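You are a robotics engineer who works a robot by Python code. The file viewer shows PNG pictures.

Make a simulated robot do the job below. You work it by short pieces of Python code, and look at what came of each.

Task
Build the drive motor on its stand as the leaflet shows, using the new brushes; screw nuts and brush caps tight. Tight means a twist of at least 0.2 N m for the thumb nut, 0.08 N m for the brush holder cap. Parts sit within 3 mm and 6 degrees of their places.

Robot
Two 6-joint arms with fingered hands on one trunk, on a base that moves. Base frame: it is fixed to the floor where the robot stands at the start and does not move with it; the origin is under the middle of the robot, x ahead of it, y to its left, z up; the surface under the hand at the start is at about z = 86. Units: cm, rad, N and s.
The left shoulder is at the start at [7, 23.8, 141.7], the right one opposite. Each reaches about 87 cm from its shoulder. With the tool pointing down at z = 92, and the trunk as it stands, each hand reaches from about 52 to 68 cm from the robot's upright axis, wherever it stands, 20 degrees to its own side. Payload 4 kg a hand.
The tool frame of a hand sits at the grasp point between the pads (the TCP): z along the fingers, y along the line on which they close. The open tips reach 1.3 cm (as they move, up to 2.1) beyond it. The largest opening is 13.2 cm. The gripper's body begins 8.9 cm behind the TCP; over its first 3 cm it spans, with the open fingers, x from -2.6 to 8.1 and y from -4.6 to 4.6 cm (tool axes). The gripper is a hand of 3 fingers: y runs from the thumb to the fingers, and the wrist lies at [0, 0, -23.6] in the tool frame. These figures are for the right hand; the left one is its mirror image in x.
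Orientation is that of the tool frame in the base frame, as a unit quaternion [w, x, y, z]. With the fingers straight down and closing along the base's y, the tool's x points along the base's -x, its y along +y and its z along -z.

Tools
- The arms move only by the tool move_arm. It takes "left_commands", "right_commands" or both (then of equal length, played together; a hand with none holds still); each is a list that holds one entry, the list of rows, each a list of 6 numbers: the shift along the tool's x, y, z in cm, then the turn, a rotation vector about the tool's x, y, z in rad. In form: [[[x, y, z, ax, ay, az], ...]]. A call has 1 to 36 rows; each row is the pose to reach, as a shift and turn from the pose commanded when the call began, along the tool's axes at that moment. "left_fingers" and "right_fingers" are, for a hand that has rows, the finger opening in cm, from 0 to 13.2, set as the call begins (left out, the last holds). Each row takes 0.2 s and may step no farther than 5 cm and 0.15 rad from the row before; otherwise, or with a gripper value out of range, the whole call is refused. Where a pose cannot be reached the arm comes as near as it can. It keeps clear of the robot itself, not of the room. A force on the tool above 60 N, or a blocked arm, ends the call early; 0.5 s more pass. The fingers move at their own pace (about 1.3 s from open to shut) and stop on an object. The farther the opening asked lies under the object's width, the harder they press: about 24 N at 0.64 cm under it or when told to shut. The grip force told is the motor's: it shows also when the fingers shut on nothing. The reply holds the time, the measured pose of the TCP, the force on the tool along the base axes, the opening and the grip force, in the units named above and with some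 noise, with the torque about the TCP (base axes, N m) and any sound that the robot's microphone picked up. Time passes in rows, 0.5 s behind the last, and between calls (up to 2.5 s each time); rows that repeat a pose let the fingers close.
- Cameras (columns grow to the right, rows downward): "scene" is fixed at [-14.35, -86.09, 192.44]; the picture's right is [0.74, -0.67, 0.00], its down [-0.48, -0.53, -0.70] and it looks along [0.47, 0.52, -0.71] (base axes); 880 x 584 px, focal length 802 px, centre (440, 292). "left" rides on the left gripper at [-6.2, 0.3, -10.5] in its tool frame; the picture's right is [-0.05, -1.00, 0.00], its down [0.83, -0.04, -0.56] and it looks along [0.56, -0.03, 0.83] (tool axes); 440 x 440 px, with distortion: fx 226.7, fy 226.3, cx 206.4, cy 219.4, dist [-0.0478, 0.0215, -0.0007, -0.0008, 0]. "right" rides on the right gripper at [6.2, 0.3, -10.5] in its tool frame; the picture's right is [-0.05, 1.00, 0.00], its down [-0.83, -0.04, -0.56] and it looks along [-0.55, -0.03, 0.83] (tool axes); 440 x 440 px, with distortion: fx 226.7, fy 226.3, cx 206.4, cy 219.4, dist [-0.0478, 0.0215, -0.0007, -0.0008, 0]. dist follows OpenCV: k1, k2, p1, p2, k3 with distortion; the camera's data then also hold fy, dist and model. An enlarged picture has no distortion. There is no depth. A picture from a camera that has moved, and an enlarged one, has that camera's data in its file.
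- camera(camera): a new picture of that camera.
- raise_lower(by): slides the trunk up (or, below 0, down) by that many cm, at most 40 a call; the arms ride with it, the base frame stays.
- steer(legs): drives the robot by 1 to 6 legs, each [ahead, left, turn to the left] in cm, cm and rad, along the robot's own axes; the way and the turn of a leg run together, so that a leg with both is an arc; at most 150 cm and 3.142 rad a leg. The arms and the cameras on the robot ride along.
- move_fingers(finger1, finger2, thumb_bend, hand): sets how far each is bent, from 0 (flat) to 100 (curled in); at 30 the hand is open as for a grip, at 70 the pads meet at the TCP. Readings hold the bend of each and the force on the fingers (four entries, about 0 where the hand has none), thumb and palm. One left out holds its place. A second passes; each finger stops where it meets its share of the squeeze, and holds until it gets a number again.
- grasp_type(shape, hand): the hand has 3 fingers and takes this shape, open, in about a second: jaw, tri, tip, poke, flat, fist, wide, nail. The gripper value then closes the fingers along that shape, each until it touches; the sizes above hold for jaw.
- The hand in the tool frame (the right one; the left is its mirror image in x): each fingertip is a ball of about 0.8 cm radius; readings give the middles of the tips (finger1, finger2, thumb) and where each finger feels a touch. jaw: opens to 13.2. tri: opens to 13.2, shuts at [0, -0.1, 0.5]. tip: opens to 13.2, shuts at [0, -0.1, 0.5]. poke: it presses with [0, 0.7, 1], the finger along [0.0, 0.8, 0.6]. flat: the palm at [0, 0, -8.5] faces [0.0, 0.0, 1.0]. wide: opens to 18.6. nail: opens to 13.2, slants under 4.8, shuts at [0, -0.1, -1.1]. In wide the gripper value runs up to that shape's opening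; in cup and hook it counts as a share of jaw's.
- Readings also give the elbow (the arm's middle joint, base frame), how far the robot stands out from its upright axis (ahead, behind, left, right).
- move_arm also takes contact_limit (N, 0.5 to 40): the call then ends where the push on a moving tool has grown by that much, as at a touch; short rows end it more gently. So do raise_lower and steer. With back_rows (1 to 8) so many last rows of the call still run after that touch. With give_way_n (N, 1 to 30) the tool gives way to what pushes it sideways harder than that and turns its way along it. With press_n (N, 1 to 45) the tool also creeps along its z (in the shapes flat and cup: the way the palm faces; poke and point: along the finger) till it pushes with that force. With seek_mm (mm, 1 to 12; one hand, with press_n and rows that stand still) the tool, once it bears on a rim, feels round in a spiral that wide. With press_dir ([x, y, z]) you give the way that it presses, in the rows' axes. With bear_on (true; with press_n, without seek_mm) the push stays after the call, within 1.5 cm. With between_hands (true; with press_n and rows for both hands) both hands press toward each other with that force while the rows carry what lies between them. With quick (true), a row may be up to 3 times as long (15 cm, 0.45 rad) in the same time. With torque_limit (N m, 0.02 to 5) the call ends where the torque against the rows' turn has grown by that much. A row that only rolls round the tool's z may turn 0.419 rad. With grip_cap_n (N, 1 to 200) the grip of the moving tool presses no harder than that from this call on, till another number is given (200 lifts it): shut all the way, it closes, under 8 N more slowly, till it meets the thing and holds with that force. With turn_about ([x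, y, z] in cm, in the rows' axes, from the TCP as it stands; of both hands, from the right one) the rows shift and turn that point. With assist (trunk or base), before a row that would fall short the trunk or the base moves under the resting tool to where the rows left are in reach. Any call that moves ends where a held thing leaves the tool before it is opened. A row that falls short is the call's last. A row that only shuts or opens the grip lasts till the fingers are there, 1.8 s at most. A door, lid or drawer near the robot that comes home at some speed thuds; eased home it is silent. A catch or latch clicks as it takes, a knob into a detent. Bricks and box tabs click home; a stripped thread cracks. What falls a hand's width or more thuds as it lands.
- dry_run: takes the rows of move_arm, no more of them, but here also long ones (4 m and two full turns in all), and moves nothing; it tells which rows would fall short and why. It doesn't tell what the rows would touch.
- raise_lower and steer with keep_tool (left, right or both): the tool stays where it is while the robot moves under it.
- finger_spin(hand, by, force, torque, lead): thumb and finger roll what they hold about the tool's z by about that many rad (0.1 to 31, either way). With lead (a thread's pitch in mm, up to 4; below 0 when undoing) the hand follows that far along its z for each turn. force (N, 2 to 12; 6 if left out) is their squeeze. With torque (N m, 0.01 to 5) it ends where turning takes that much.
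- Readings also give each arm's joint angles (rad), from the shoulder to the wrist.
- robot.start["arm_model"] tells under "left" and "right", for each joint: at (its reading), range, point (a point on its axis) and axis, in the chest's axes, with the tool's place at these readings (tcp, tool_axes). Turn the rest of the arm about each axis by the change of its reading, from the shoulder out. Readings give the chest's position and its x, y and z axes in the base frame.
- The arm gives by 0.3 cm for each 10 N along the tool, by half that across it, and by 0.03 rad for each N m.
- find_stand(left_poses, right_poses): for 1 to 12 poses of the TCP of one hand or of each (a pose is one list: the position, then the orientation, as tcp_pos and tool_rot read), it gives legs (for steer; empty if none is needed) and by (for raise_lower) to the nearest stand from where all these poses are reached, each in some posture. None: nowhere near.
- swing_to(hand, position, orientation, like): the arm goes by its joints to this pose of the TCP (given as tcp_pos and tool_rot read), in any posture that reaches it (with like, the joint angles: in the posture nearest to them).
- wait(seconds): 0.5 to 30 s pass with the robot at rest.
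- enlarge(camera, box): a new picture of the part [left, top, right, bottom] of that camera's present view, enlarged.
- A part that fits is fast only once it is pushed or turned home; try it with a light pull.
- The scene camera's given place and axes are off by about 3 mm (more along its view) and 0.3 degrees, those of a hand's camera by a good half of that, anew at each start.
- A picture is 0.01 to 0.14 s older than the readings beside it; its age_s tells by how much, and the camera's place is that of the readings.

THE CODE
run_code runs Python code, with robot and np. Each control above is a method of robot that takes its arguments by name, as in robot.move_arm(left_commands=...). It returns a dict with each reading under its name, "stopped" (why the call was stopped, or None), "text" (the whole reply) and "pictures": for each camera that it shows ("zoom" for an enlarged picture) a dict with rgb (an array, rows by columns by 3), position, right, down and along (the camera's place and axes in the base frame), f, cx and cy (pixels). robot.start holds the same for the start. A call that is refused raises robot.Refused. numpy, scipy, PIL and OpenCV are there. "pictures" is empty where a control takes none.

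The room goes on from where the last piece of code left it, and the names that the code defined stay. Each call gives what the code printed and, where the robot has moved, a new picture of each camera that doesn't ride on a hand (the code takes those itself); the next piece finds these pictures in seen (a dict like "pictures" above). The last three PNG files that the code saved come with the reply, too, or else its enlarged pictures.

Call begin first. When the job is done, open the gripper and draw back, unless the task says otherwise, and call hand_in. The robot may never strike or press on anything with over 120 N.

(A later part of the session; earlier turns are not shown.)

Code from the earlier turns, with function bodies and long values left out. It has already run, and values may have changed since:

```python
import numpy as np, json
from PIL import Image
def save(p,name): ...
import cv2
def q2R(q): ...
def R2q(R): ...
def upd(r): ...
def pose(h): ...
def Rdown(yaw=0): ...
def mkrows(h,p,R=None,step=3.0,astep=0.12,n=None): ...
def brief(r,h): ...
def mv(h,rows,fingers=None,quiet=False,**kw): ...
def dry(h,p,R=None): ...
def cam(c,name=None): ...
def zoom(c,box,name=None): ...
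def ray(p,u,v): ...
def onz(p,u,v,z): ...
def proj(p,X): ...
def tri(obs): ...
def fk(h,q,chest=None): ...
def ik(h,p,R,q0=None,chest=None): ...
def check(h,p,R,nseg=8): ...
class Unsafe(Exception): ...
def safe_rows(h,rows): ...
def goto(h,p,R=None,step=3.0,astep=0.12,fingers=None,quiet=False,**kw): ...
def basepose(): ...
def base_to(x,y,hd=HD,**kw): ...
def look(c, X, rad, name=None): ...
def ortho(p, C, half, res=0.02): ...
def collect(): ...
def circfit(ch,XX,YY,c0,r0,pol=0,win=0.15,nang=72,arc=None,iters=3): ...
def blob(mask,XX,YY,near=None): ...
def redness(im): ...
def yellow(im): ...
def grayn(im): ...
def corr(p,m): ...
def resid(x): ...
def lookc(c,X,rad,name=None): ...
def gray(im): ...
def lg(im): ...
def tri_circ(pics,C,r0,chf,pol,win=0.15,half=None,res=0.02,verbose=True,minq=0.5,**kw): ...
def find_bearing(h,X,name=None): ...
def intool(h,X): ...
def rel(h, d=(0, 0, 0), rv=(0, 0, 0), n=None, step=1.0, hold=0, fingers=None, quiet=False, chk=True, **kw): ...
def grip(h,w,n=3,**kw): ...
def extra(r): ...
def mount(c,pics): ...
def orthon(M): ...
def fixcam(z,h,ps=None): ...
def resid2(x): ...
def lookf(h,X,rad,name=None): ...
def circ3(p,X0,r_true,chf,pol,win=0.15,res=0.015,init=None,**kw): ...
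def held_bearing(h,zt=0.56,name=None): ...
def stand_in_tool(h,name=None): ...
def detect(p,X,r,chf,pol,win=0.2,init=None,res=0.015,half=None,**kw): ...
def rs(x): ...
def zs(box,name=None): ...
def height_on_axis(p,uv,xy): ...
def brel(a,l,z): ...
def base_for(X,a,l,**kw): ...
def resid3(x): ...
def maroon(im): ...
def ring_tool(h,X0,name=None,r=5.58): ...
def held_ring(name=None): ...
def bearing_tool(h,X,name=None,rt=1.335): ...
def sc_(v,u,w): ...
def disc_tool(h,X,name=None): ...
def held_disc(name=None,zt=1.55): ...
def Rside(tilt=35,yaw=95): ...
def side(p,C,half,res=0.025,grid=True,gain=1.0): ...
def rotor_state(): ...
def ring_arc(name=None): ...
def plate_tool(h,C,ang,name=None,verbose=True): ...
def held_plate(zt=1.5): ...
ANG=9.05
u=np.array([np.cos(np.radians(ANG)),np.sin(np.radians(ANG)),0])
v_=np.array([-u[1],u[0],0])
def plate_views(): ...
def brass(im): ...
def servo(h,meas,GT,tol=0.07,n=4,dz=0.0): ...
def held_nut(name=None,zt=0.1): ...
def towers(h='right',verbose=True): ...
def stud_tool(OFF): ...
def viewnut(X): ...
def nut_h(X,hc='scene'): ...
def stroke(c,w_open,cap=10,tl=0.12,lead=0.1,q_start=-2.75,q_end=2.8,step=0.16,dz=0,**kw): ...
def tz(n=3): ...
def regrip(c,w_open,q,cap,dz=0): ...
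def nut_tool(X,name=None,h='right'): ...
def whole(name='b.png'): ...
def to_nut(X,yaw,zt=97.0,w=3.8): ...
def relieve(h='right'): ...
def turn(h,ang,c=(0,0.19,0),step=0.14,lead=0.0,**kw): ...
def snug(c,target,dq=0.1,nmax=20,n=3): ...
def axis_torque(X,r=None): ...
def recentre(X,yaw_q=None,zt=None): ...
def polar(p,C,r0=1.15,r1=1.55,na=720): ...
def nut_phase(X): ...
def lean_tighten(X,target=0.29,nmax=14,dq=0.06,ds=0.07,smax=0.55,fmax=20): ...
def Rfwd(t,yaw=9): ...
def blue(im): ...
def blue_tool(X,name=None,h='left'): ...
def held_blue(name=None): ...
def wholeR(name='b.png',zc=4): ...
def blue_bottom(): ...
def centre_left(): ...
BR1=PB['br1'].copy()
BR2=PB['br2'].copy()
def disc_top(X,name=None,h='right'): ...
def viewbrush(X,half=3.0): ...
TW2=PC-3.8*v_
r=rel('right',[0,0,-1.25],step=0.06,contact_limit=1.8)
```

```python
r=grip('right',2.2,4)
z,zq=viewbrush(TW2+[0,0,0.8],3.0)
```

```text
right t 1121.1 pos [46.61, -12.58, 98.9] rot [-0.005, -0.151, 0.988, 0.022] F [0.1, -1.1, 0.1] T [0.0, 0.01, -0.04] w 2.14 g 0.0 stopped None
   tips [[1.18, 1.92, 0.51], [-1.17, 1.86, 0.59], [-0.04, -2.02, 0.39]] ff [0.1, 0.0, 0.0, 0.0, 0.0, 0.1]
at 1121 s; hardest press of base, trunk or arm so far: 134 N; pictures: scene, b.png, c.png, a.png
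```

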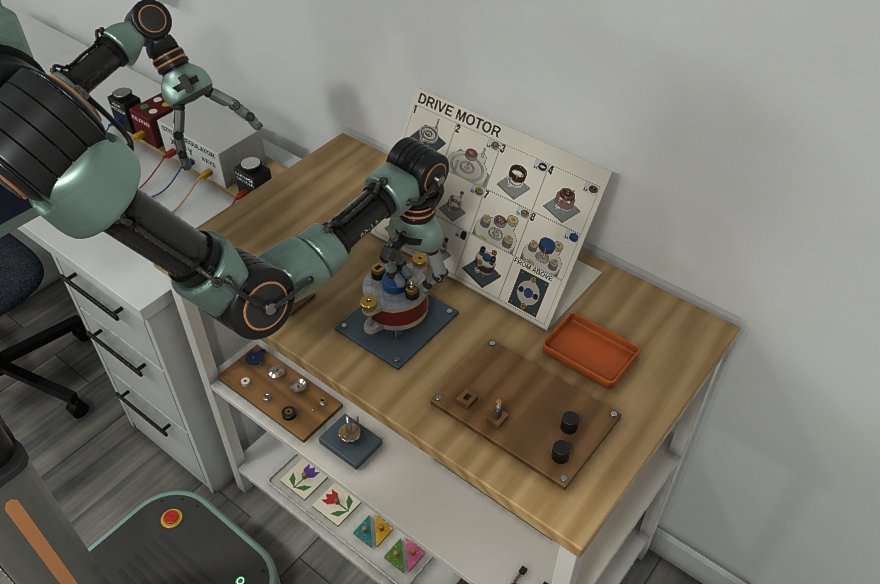

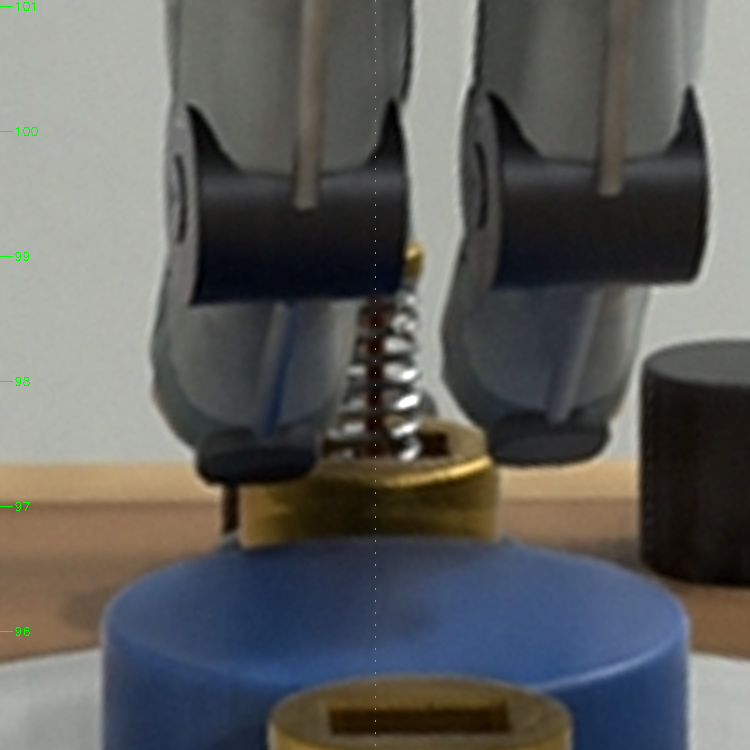

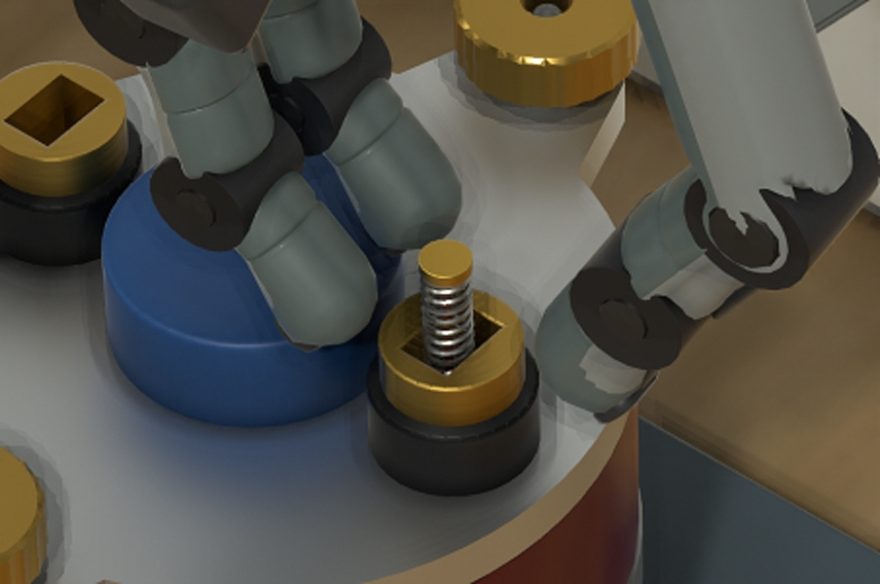

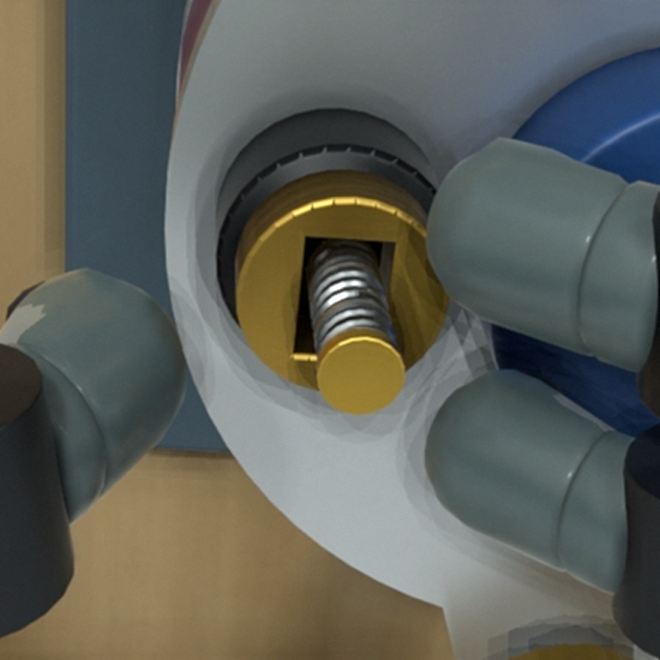

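```python
rel('right',[0,0,5.5],step=1.0)
p,R=pose('right'); goto('right',p,Rdown(ANG))
whole('a.png')
base_for((BR1+BR2)/2,50,-28)
print(pose('right'), BR2)
```

```text
right t 1122.7 pos [46.69, -12.56, 104.31] rot [-0.005, -0.151, 0.988, 0.022] F [0.6, -1.4, -0.1] T [-0.02, 0.01, 0.01] w 2.14 g 0.1 stopped None
right t 1123.4 pos [46.65, -12.67, 104.31] rot [0.002, -0.08, 0.997, 0.0] F [0.0, 0.7, -0.1] T [0.01, -0.01, 0.04] w 2.15 g 0.1 stopped None
base [-10.87  -13.48    0.155] [-11.3, -13.61, 0.154] stopped None L [38.25, 10.0, 106.18] R [45.64, -36.01, 104.34]
(array([ 45.64, -36.01, 104.34]), array([[-0.986, -0.165,  0.004],
       [-0.165,  0.986,  0.002],
       [-0.004,  0.002, -1.   ]])) [ 43.371 -36.191  92.   ]
at 1126 s; hardest press of base, trunk or arm so far: 134 N; pictures: scene, a.png
```

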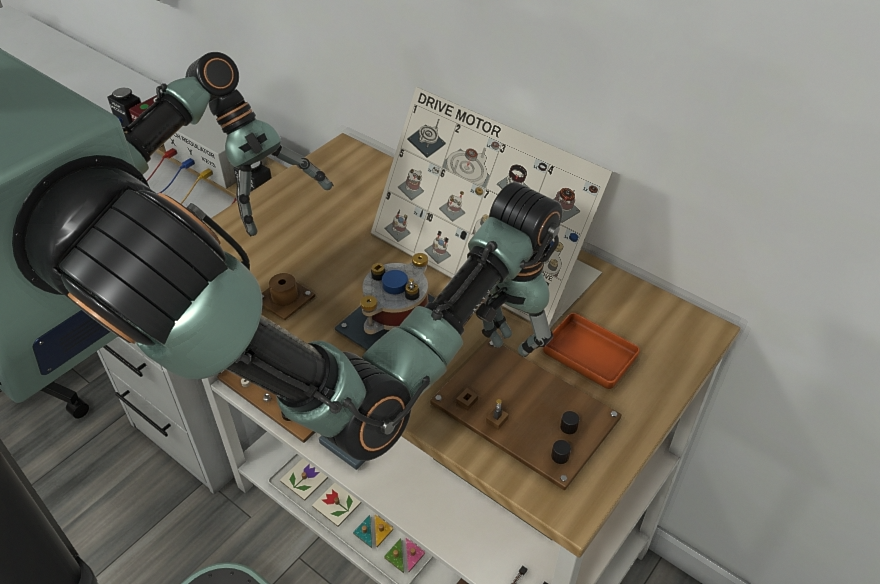

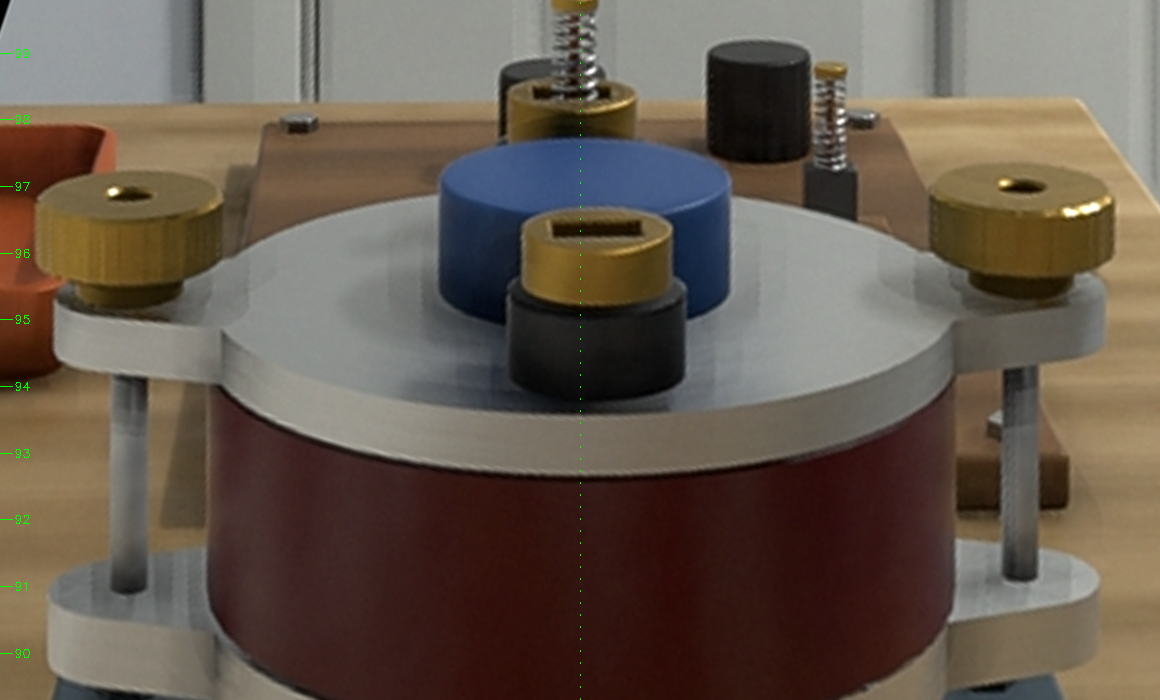

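```python
R0=Rdown(ANG)
GT=np.array([0,0.25,0])
goto('right',np.r_[BR2[:2],94.5]-R0@GT,R0)
a,b=disc_top(BR2,'a.png')
print(BR1,BR2)
```

```text
right t 1127.0 pos [43.39, -36.5, 94.69] rot [-0.001, -0.078, 0.997, 0.0] F [-1.1, 0.6, -0.6] T [0.02, 0.03, 0.0] w 2.15 g 0.1 stopped None
brush disc [ 43.355 -36.281  92.   ] [-0.005  0.222  2.69 ] r 0.414 q 0.92
[ 42.413 -30.332  92.   ] [ 43.371 -36.191  92.   ]
at 1127 s; hardest press of base, trunk or arm so far: 134 N; pictures: scene, a.png
```

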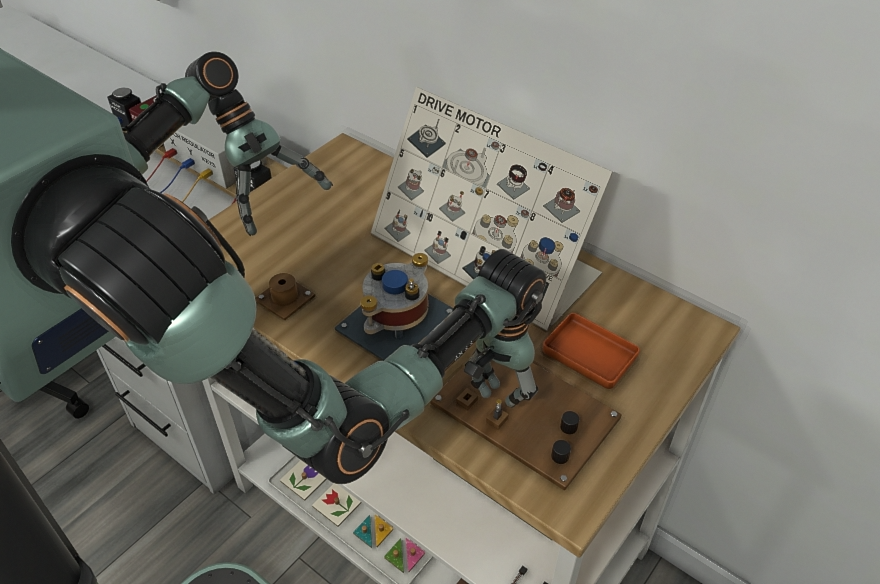

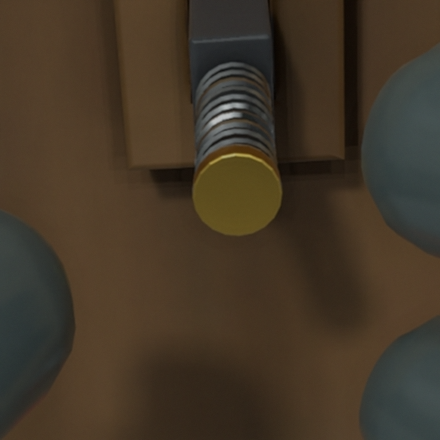

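```python
rel('right',[0,0,89.95-pose('right')[0][2]],step=0.6,contact_limit=3)
a,b=servo('right',lambda:disc_top(BR2),GT,tol=0.06)
z,zq=viewbrush(BR2+[0,0,-2],3.0)
print(pose('right')[0])
```

```text
right t 1129.2 pos [43.42, -36.29, 89.81] rot [-0.001, -0.078, 0.997, 0.0] F [-0.1, 0.6, 0.5] T [0.02, 0.01, 0.0] w 2.15 g 0.1 stopped None
brush disc [ 43.29  -36.221  92.   ] [ 0.122  0.088 -2.19 ] r 0.418 q 0.79
brush disc [ 43.246 -36.295  92.   ] [ 0.05  0.22 -2.12] r 0.421 q 0.82
[ 43.33 -36.5   89.88]
at 1130 s; hardest press of base, trunk or arm so far: 134 N; pictures: scene, b.png, c.png, a.png
```

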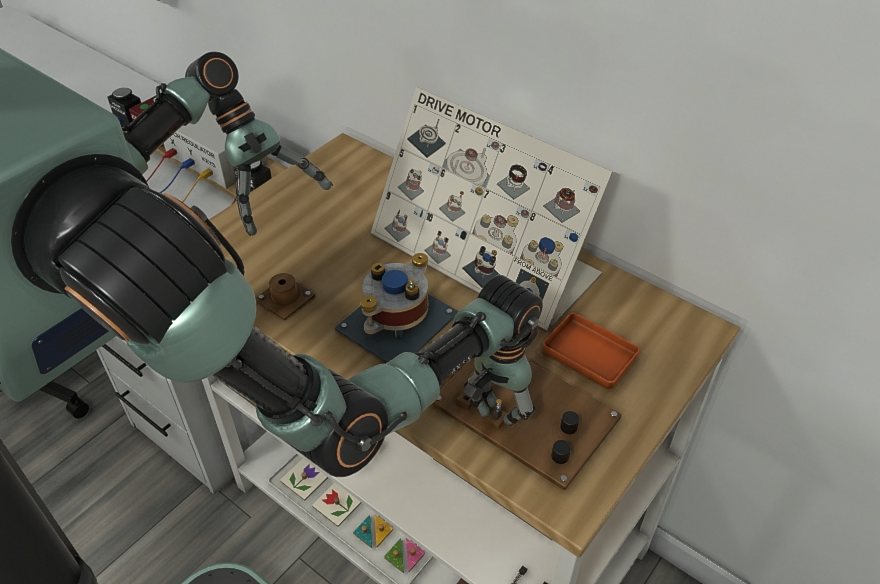

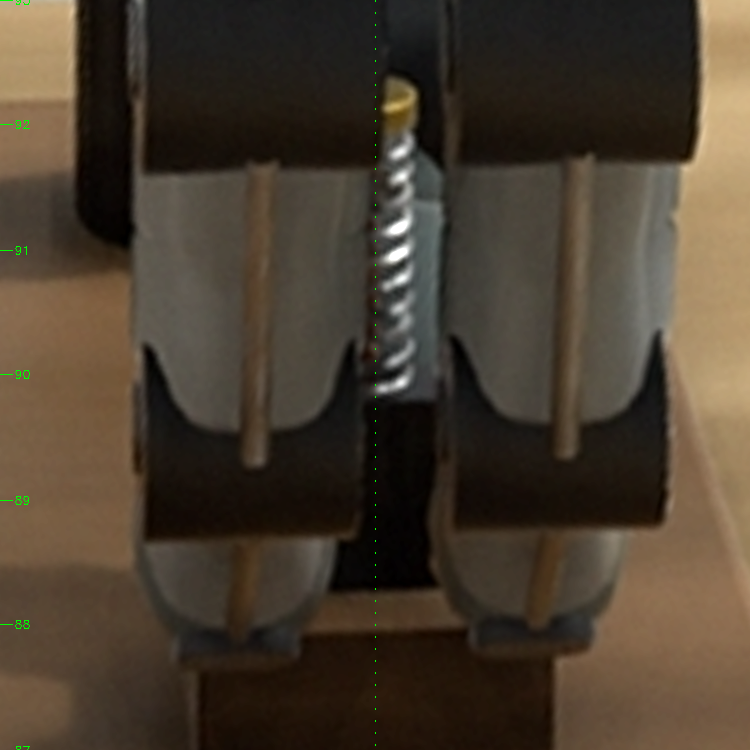

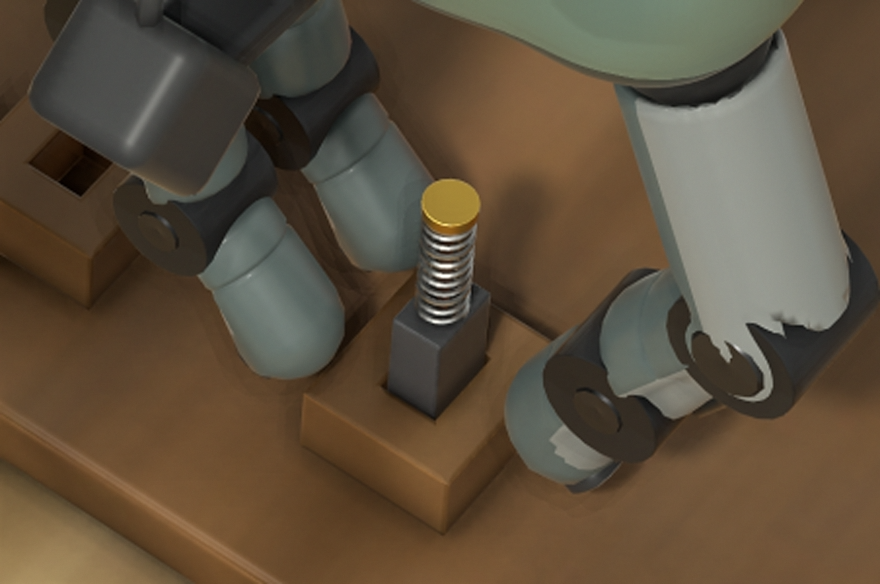

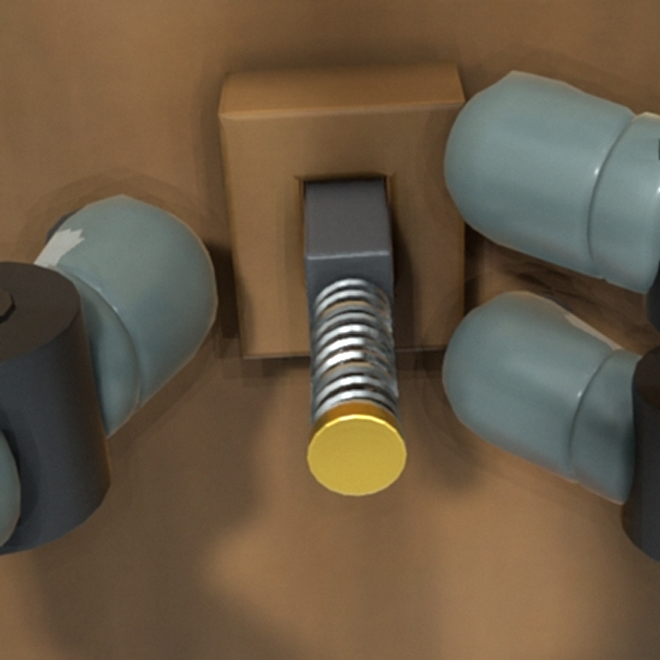

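```python
r=grip('right',0,5,grip_cap_n=4)
print(r.get('right_touch'))
z,zq=viewbrush(BR2+[0,0,-2],3.0)
```

```text
right t 1131.7 pos [43.3, -36.54, 89.91] rot [0.0, -0.078, 0.997, 0.0] F [-0.1, -1.0, 0.9] T [0.02, -0.03, 0.02] w 0.24 g 3.3 stopped None
   tips [[1.14, 0.8, 0.39], [-1.19, 1.36, 0.53], [-0.02, -0.57, 0.33]] ff [0.4, 2.6, 0.0, 0.0, 2.4, 0.0]
[[0.39, 0.79, 0.46], [-0.9, 1.04, 0.78], [0.04, 0.04, 0.48]]
at 1132 s; hardest press of base, trunk or arm so far: 134 N; pictures: scene, b.png, c.png, a.png
```

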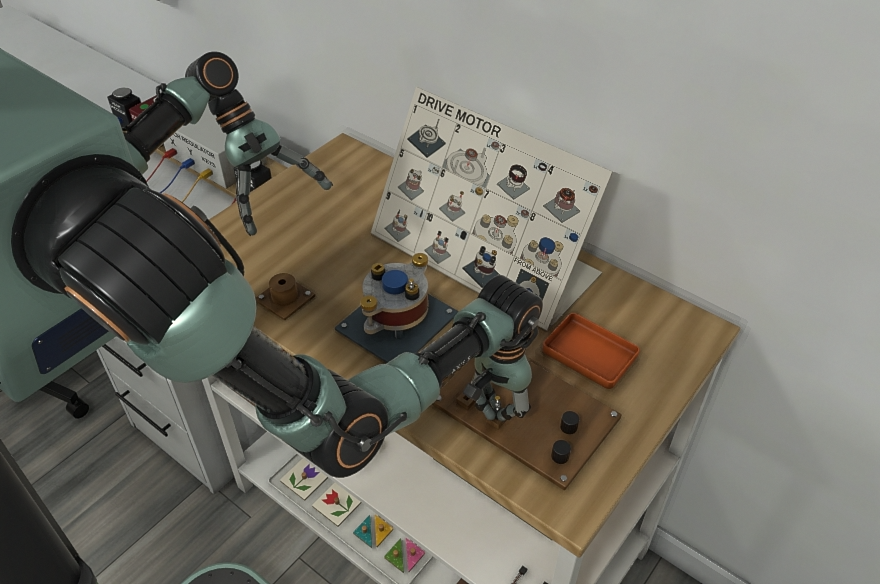

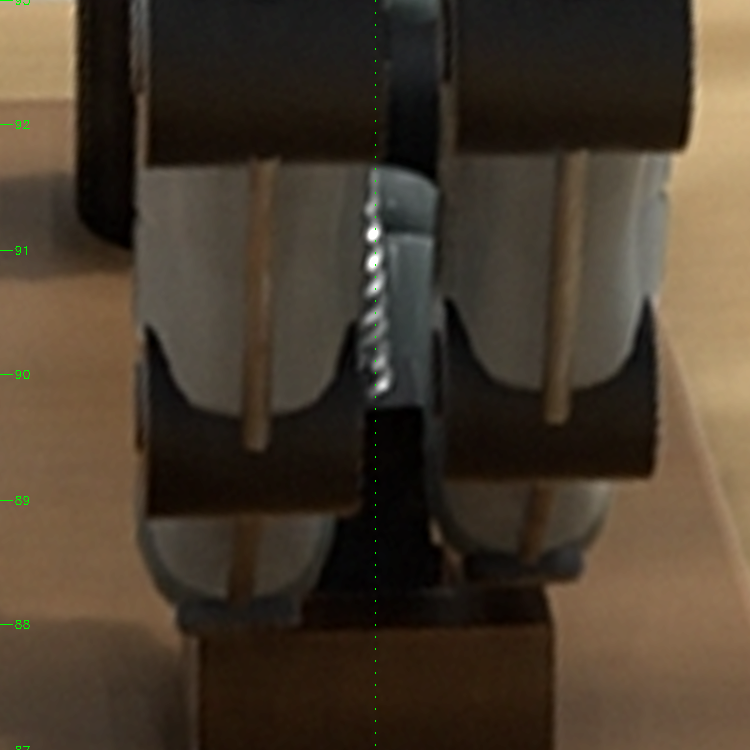

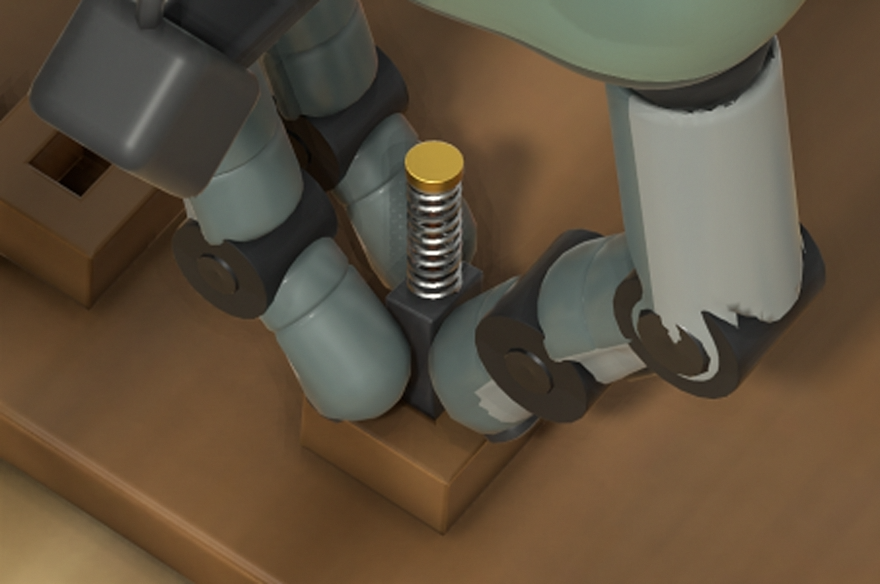

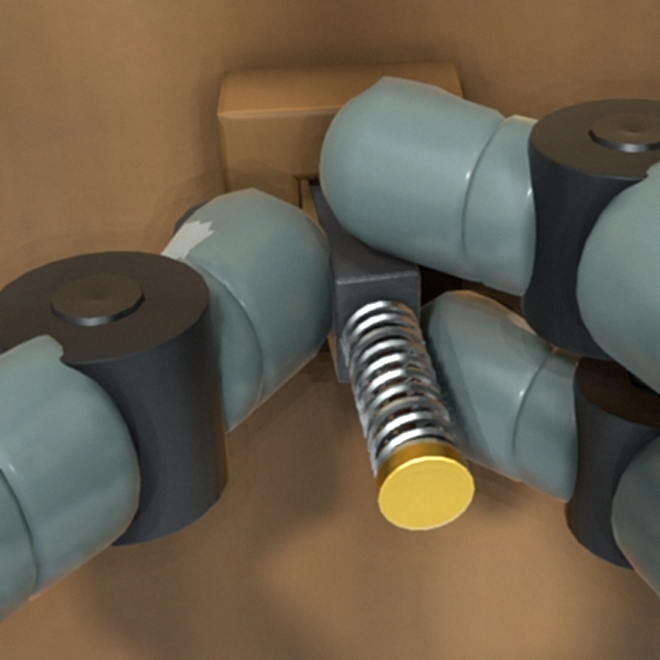

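```python
r=grip('right',2.2,4)
z=lookf('right',BR2+[0,0,-2],3.0)
a,b=disc_top(BR2)
Ct=np.r_[BR2[:2],89.8]
im,XX,YY=ortho(z,Ct,1.6,0.005)
im=np.clip(im*2.0,0,255).astype(np.uint8)
def mark(im,X,C,half,res,col):
    n=im.shape[0]; i=(n-1)/2-(X[0]-C[0])/res; j=(n-1)/2-(X[1]-C[1])/res
    cv2.drawMarker(im,(int(j),int(i)),col,cv2.MARKER_CROSS,20,1)
p,R=pose('right')
mark(im,p,Ct,1.6,0.005,(0,255,0))
for t in r['right_fingertips']: mark(im,p+R@np.array(t),Ct,1.6,0.005,(255,0,0))
Image.fromarray(im).save('b.png')
z,zq=viewbrush(BR2+[0,0,-2],3.0)
Image.fromarray(im).save('b.png')
```

```text
right t 1133.4 pos [43.3, -36.49, 89.88] rot [0.0, -0.078, 0.997, 0.001] F [1.1, -1.3, 0.8] T [-0.01, -0.01, 0.0] w 2.12 g 0.1 stopped None
   tips [[1.11, 1.92, 0.49], [-1.21, 1.91, 0.52], [0.01, -2.02, 0.49]] ff [0.0, 0.1, 0.0, 0.0, 0.0, 0.0]
brush disc [ 43.216 -36.355  92.   ] [ 0.061  0.151 -2.12 ] r 0.420 q 0.81
at 1133 s; hardest press of base, trunk or arm so far: 134 N; pictures: scene, c.png, a.png, b.png
```

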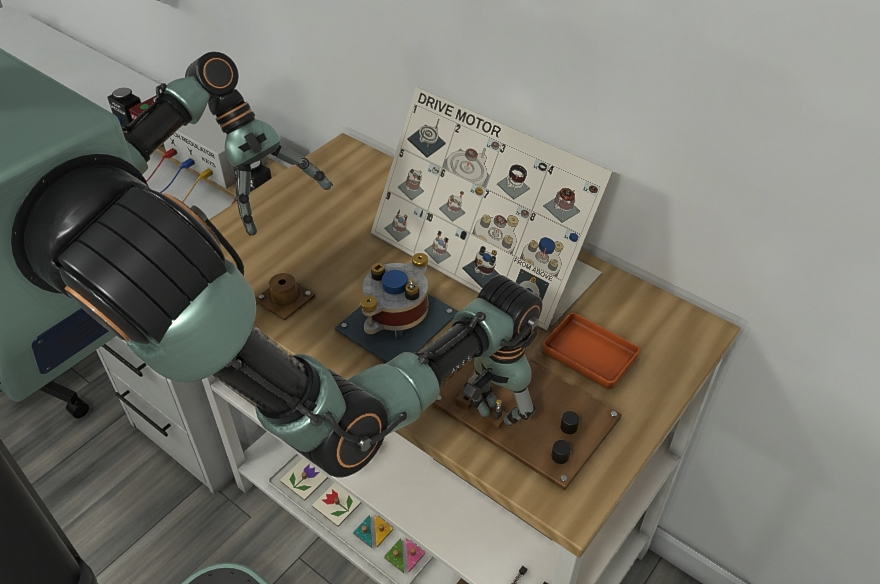

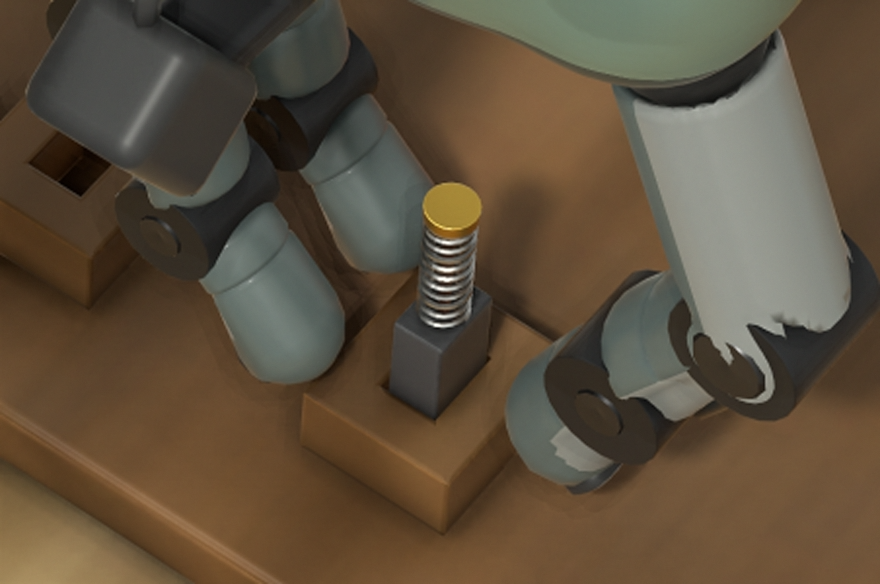

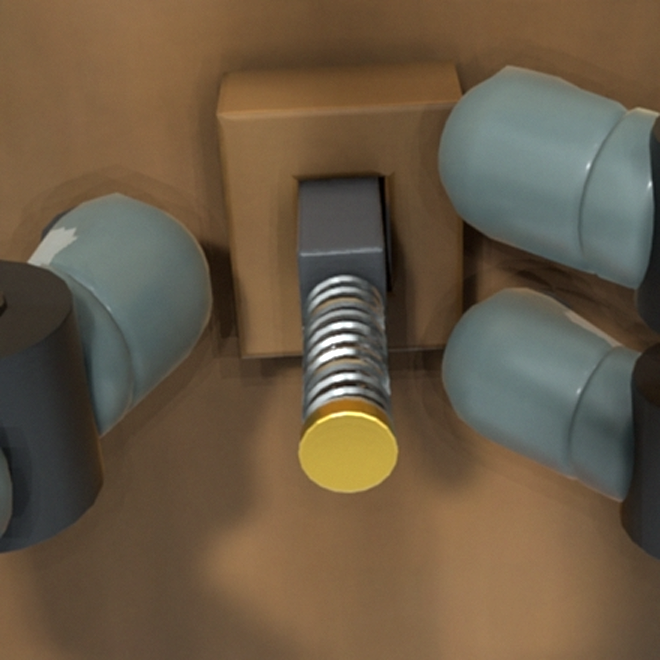

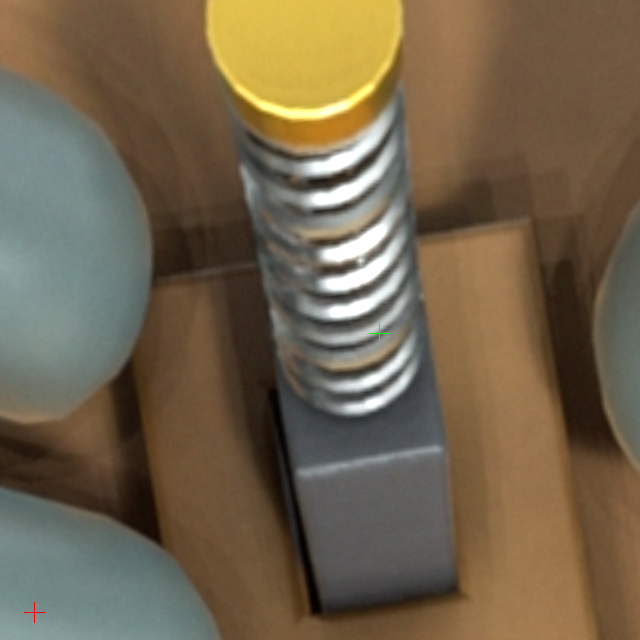

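```python
p,R=pose('right')
rel('right',R@np.array([-0.17,-0.08,0]))
a,b=disc_top(BR2)
r=grip('right',0,5,grip_cap_n=4)
print(r.get('right_touch'))
z,zq=viewbrush(BR2+[0,0,-2],3.0)
```

```text
right t 1134.1 pos [43.54, -36.49, 89.82] rot [0.0, -0.078, 0.997, 0.001] F [0.0, 0.1, -0.2] T [-0.05, 0.02, 0.01] w 2.12 g 0.1 stopped None
brush disc [ 43.214 -36.303  92.   ] [ 0.292  0.24  -2.18 ] r 0.420 q 0.82
right t 1136.0 pos [43.51, -36.36, 89.8] rot [0.0, -0.078, 0.997, 0.001] F [-0.7, 1.1, 0.1] T [0.06, -0.03, 0.0] w 0.6 g 3.5 stopped None
   tips [[1.26, 1.39, 0.47], [-1.16, 1.48, 0.55], [-0.01, -0.85, 0.34]] ff [1.1, 2.5, 0.1, 0.0, 2.1, 0.0]
[[0.77, 0.72, 0.47], [-1.02, 1.44, 1.44], [-0.01, -0.06, 0.51]]
at 1136 s; hardest press of base, trunk or arm so far: 134 N; pictures: scene, b.png, c.png, a.png
```

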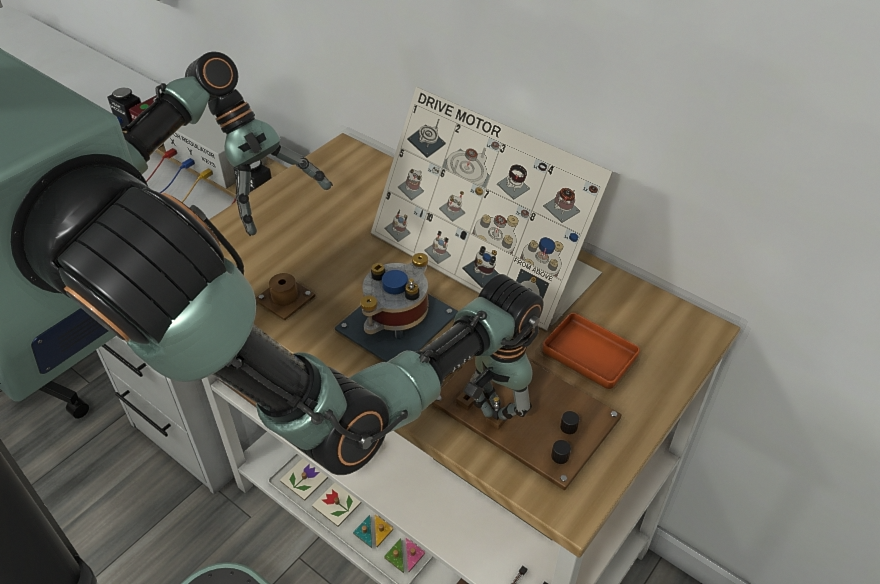

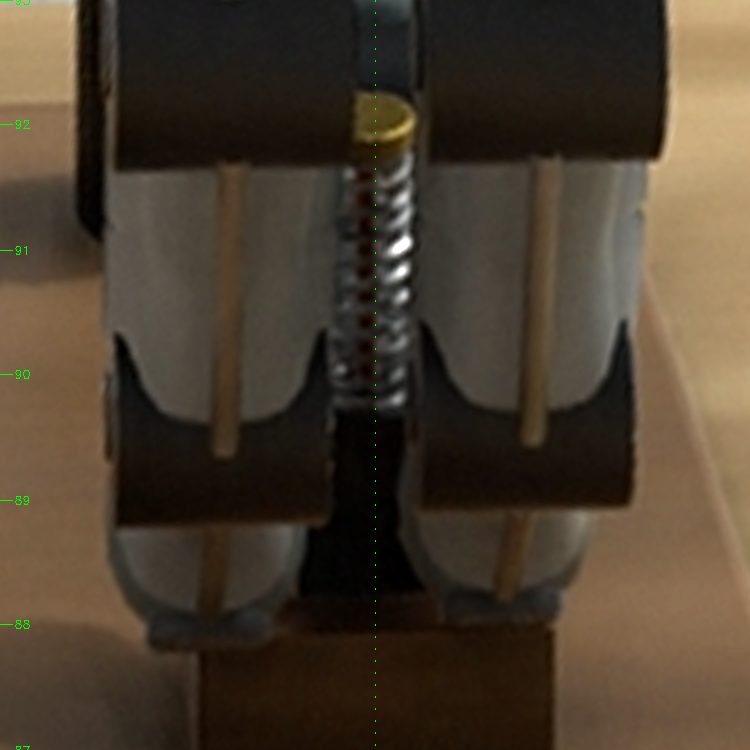

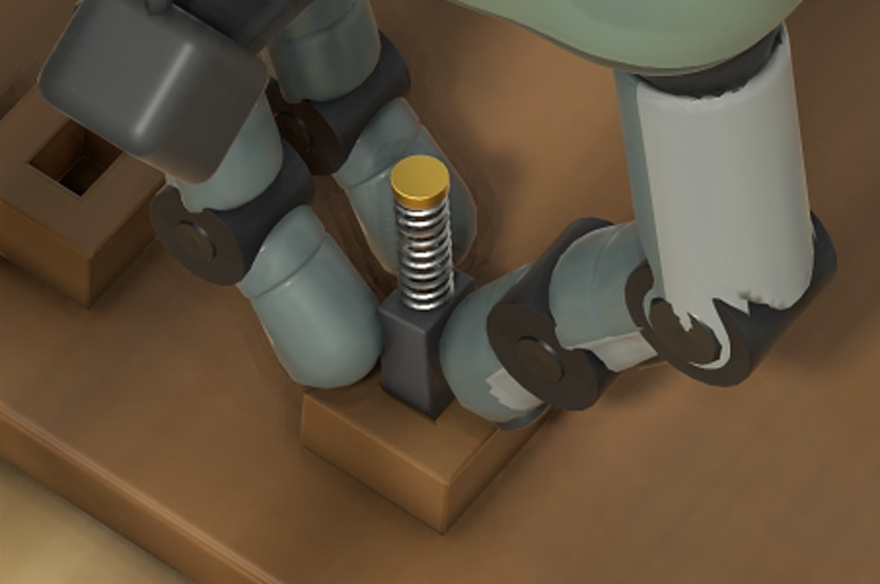

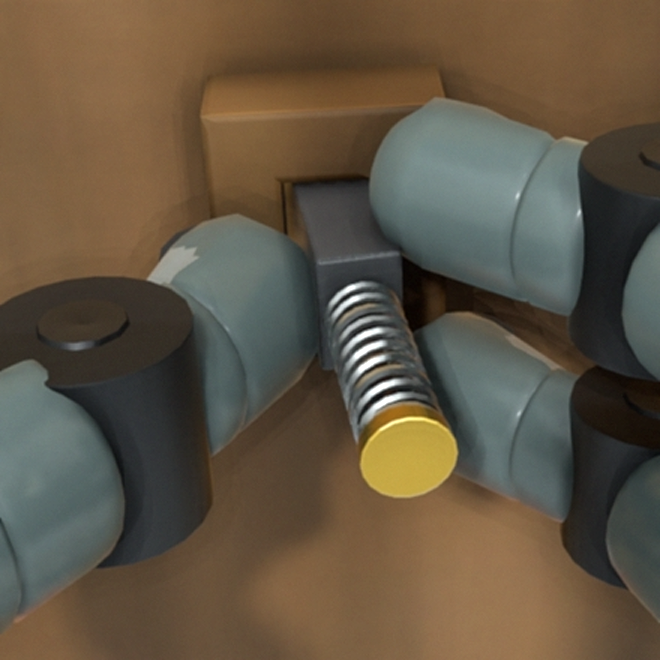

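```python
r=grip('right',2.2,4)
p,R=pose('right')
rel('right',R@np.array([0.1,-0.08,0])+[0,0,0.28])
a,b=disc_top(BR2)
r=grip('right',0,5,grip_cap_n=4)
print(r.get('right_touch'))
z,zq=viewbrush(BR2+[0,0,-2],3.0)
```

```text
right t 1137.8 pos [43.57, -36.58, 89.78] rot [0.0, -0.078, 0.997, 0.001] F [-0.6, 0.4, 0.4] T [-0.02, -0.01, 0.01] w 2.32 g 0.1 stopped None
   tips [[1.2, 1.96, 0.48], [-1.18, 1.85, 0.5], [-0.02, -2.09, 0.37]] ff [0.1, 0.0, 0.0, 0.1, 0.1, 0.0]
right t 1138.3 pos [43.41, -36.49, 90.18] rot [0.0, -0.078, 0.997, 0.001] F [-0.4, 0.4, 0.6] T [0.0, 0.03, 0.02] w 2.32 g 0.1 stopped None
brush disc [ 43.179 -36.282  92.   ] [ 0.196  0.245 -1.82 ] r 0.422 q 0.79
right t 1140.3 pos [43.39, -36.49, 90.16] rot [0.0, -0.078, 0.997, 0.001] F [-0.3, 0.1, 0.4] T [0.0, 0.0, -0.03] w 0.25 g 2.7 stopped None
   tips [[1.25, 1.1, 0.47], [-1.25, 0.73, 0.4], [0.04, -0.91, 0.38]] ff [2.3, 0.6, 0.1, 0.0, 1.8, 0.0]
[[0.82, 0.56, 0.52], [-0.45, 0.6, 0.45], [0.05, -0.11, 0.3]]
at 1140 s; hardest press of base, trunk or arm so far: 134 N; pictures: scene, b.png, c.png, a.png
```

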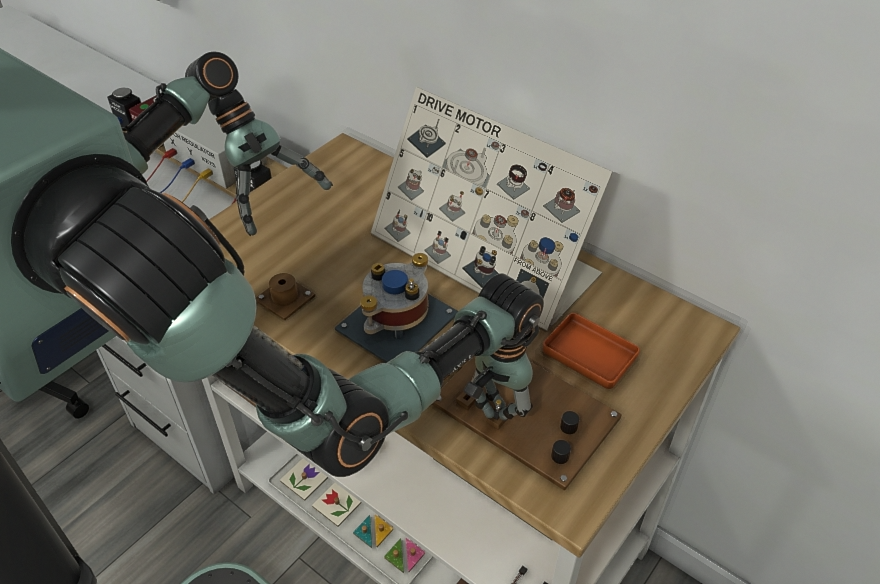

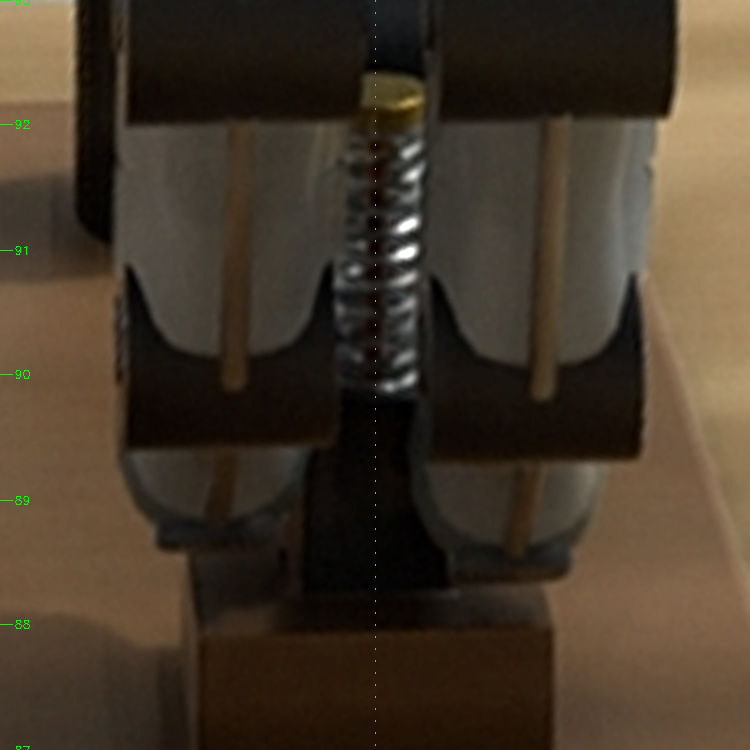

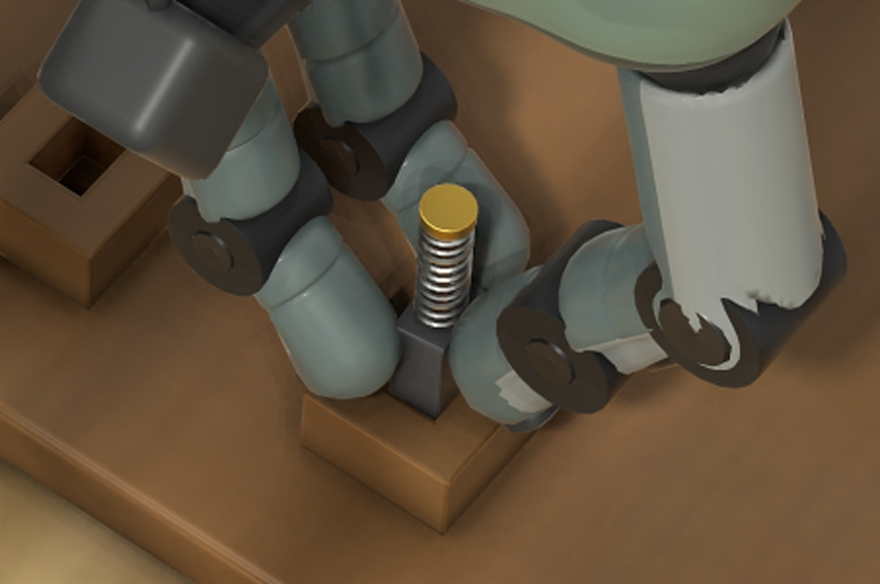

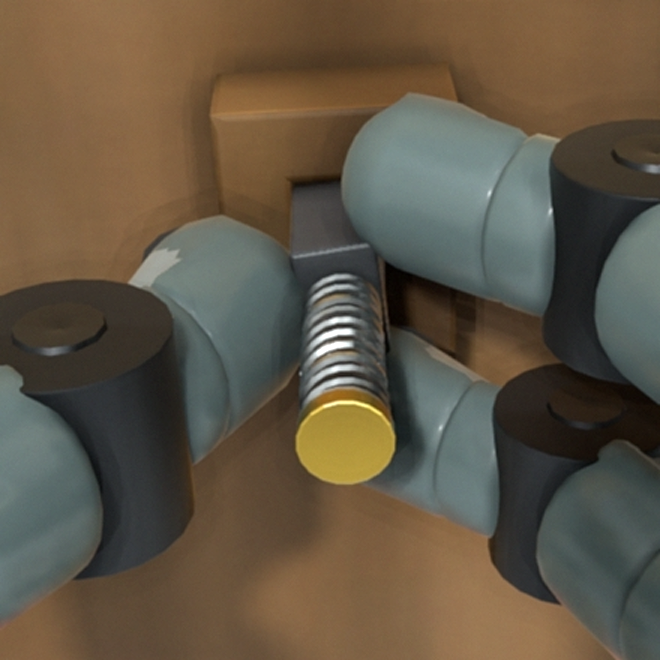

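```python
r=grip('right',2.2,4)
p,R=pose('right')
rel('right',R@np.array([0.2,-0.03,0])+[0,0,-0.05])
a,b=disc_top(BR2)
print(pose('right')[0])
```

```text
right t 1142.1 pos [43.4, -36.51, 90.16] rot [0.0, -0.078, 0.997, 0.001] F [-0.5, 0.0, 0.5] T [-0.01, -0.02, 0.0] w 2.2 g 0.2 stopped None
   tips [[1.15, 1.94, 0.7], [-1.21, 1.93, 0.48], [-0.03, -1.99, 0.37]] ff [0.0, 0.1, 0.0, 0.0, 0.0, 0.0]
right t 1142.6 pos [43.25, -36.58, 89.93] rot [0.0, -0.078, 0.997, 0.001] F [-0.3, 0.1, 0.4] T [0.02, -0.03, 0.0] w 2.2 g 0.0 stopped None
brush disc [ 43.238 -36.232  92.   ] [-0.042  0.349 -2.069] r 0.417 q 0.79
[ 43.25 -36.58  89.93]
at 1143 s; hardest press of base, trunk or arm so far: 134 N; pictures: scene, 2552_zoom.png
```

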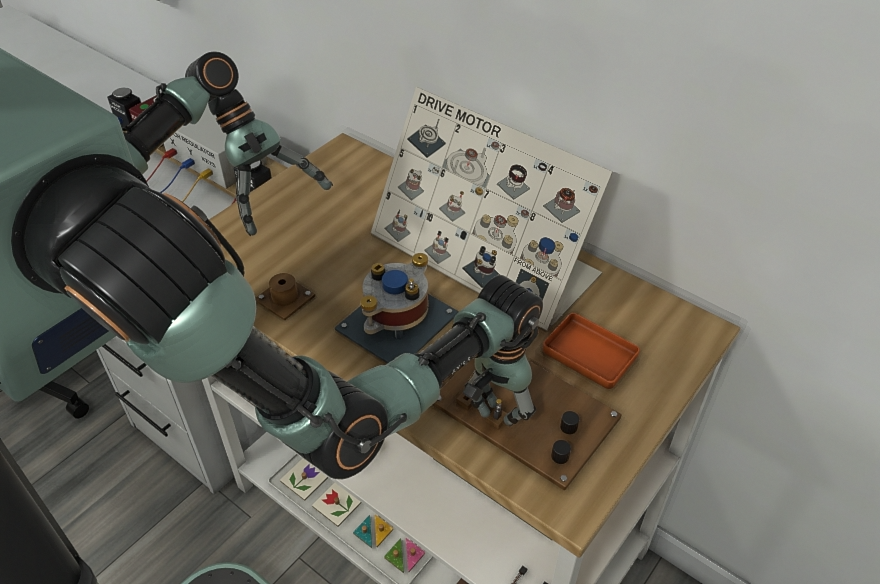

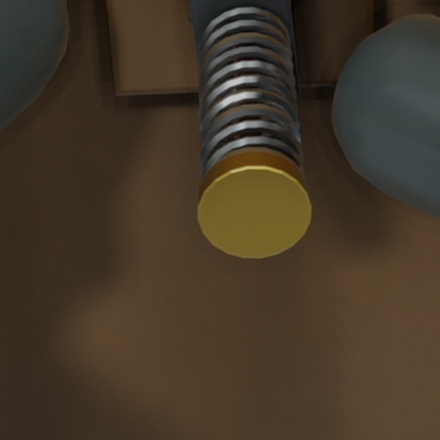

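```python
def meanpos(n=5,h='right'):
    P=[]
    for i in range(n): r=upd(robot.wait(seconds=0.5)); P.append(r[h+'_tcp_pos'])
    return np.mean(P,0)
print(meanpos())
a,b=disc_top(BR2)
z,zq=viewbrush(BR2+[0,0,-2],3.0)
```

```text
[ 43.258 -36.59   89.924]
brush disc [ 43.241 -36.236  92.   ] [-0.037  0.357 -2.079] r 0.416 q 0.81
at 1145 s; hardest press of base, trunk or arm so far: 134 N; pictures: scene, b.png, c.png, a.png
```

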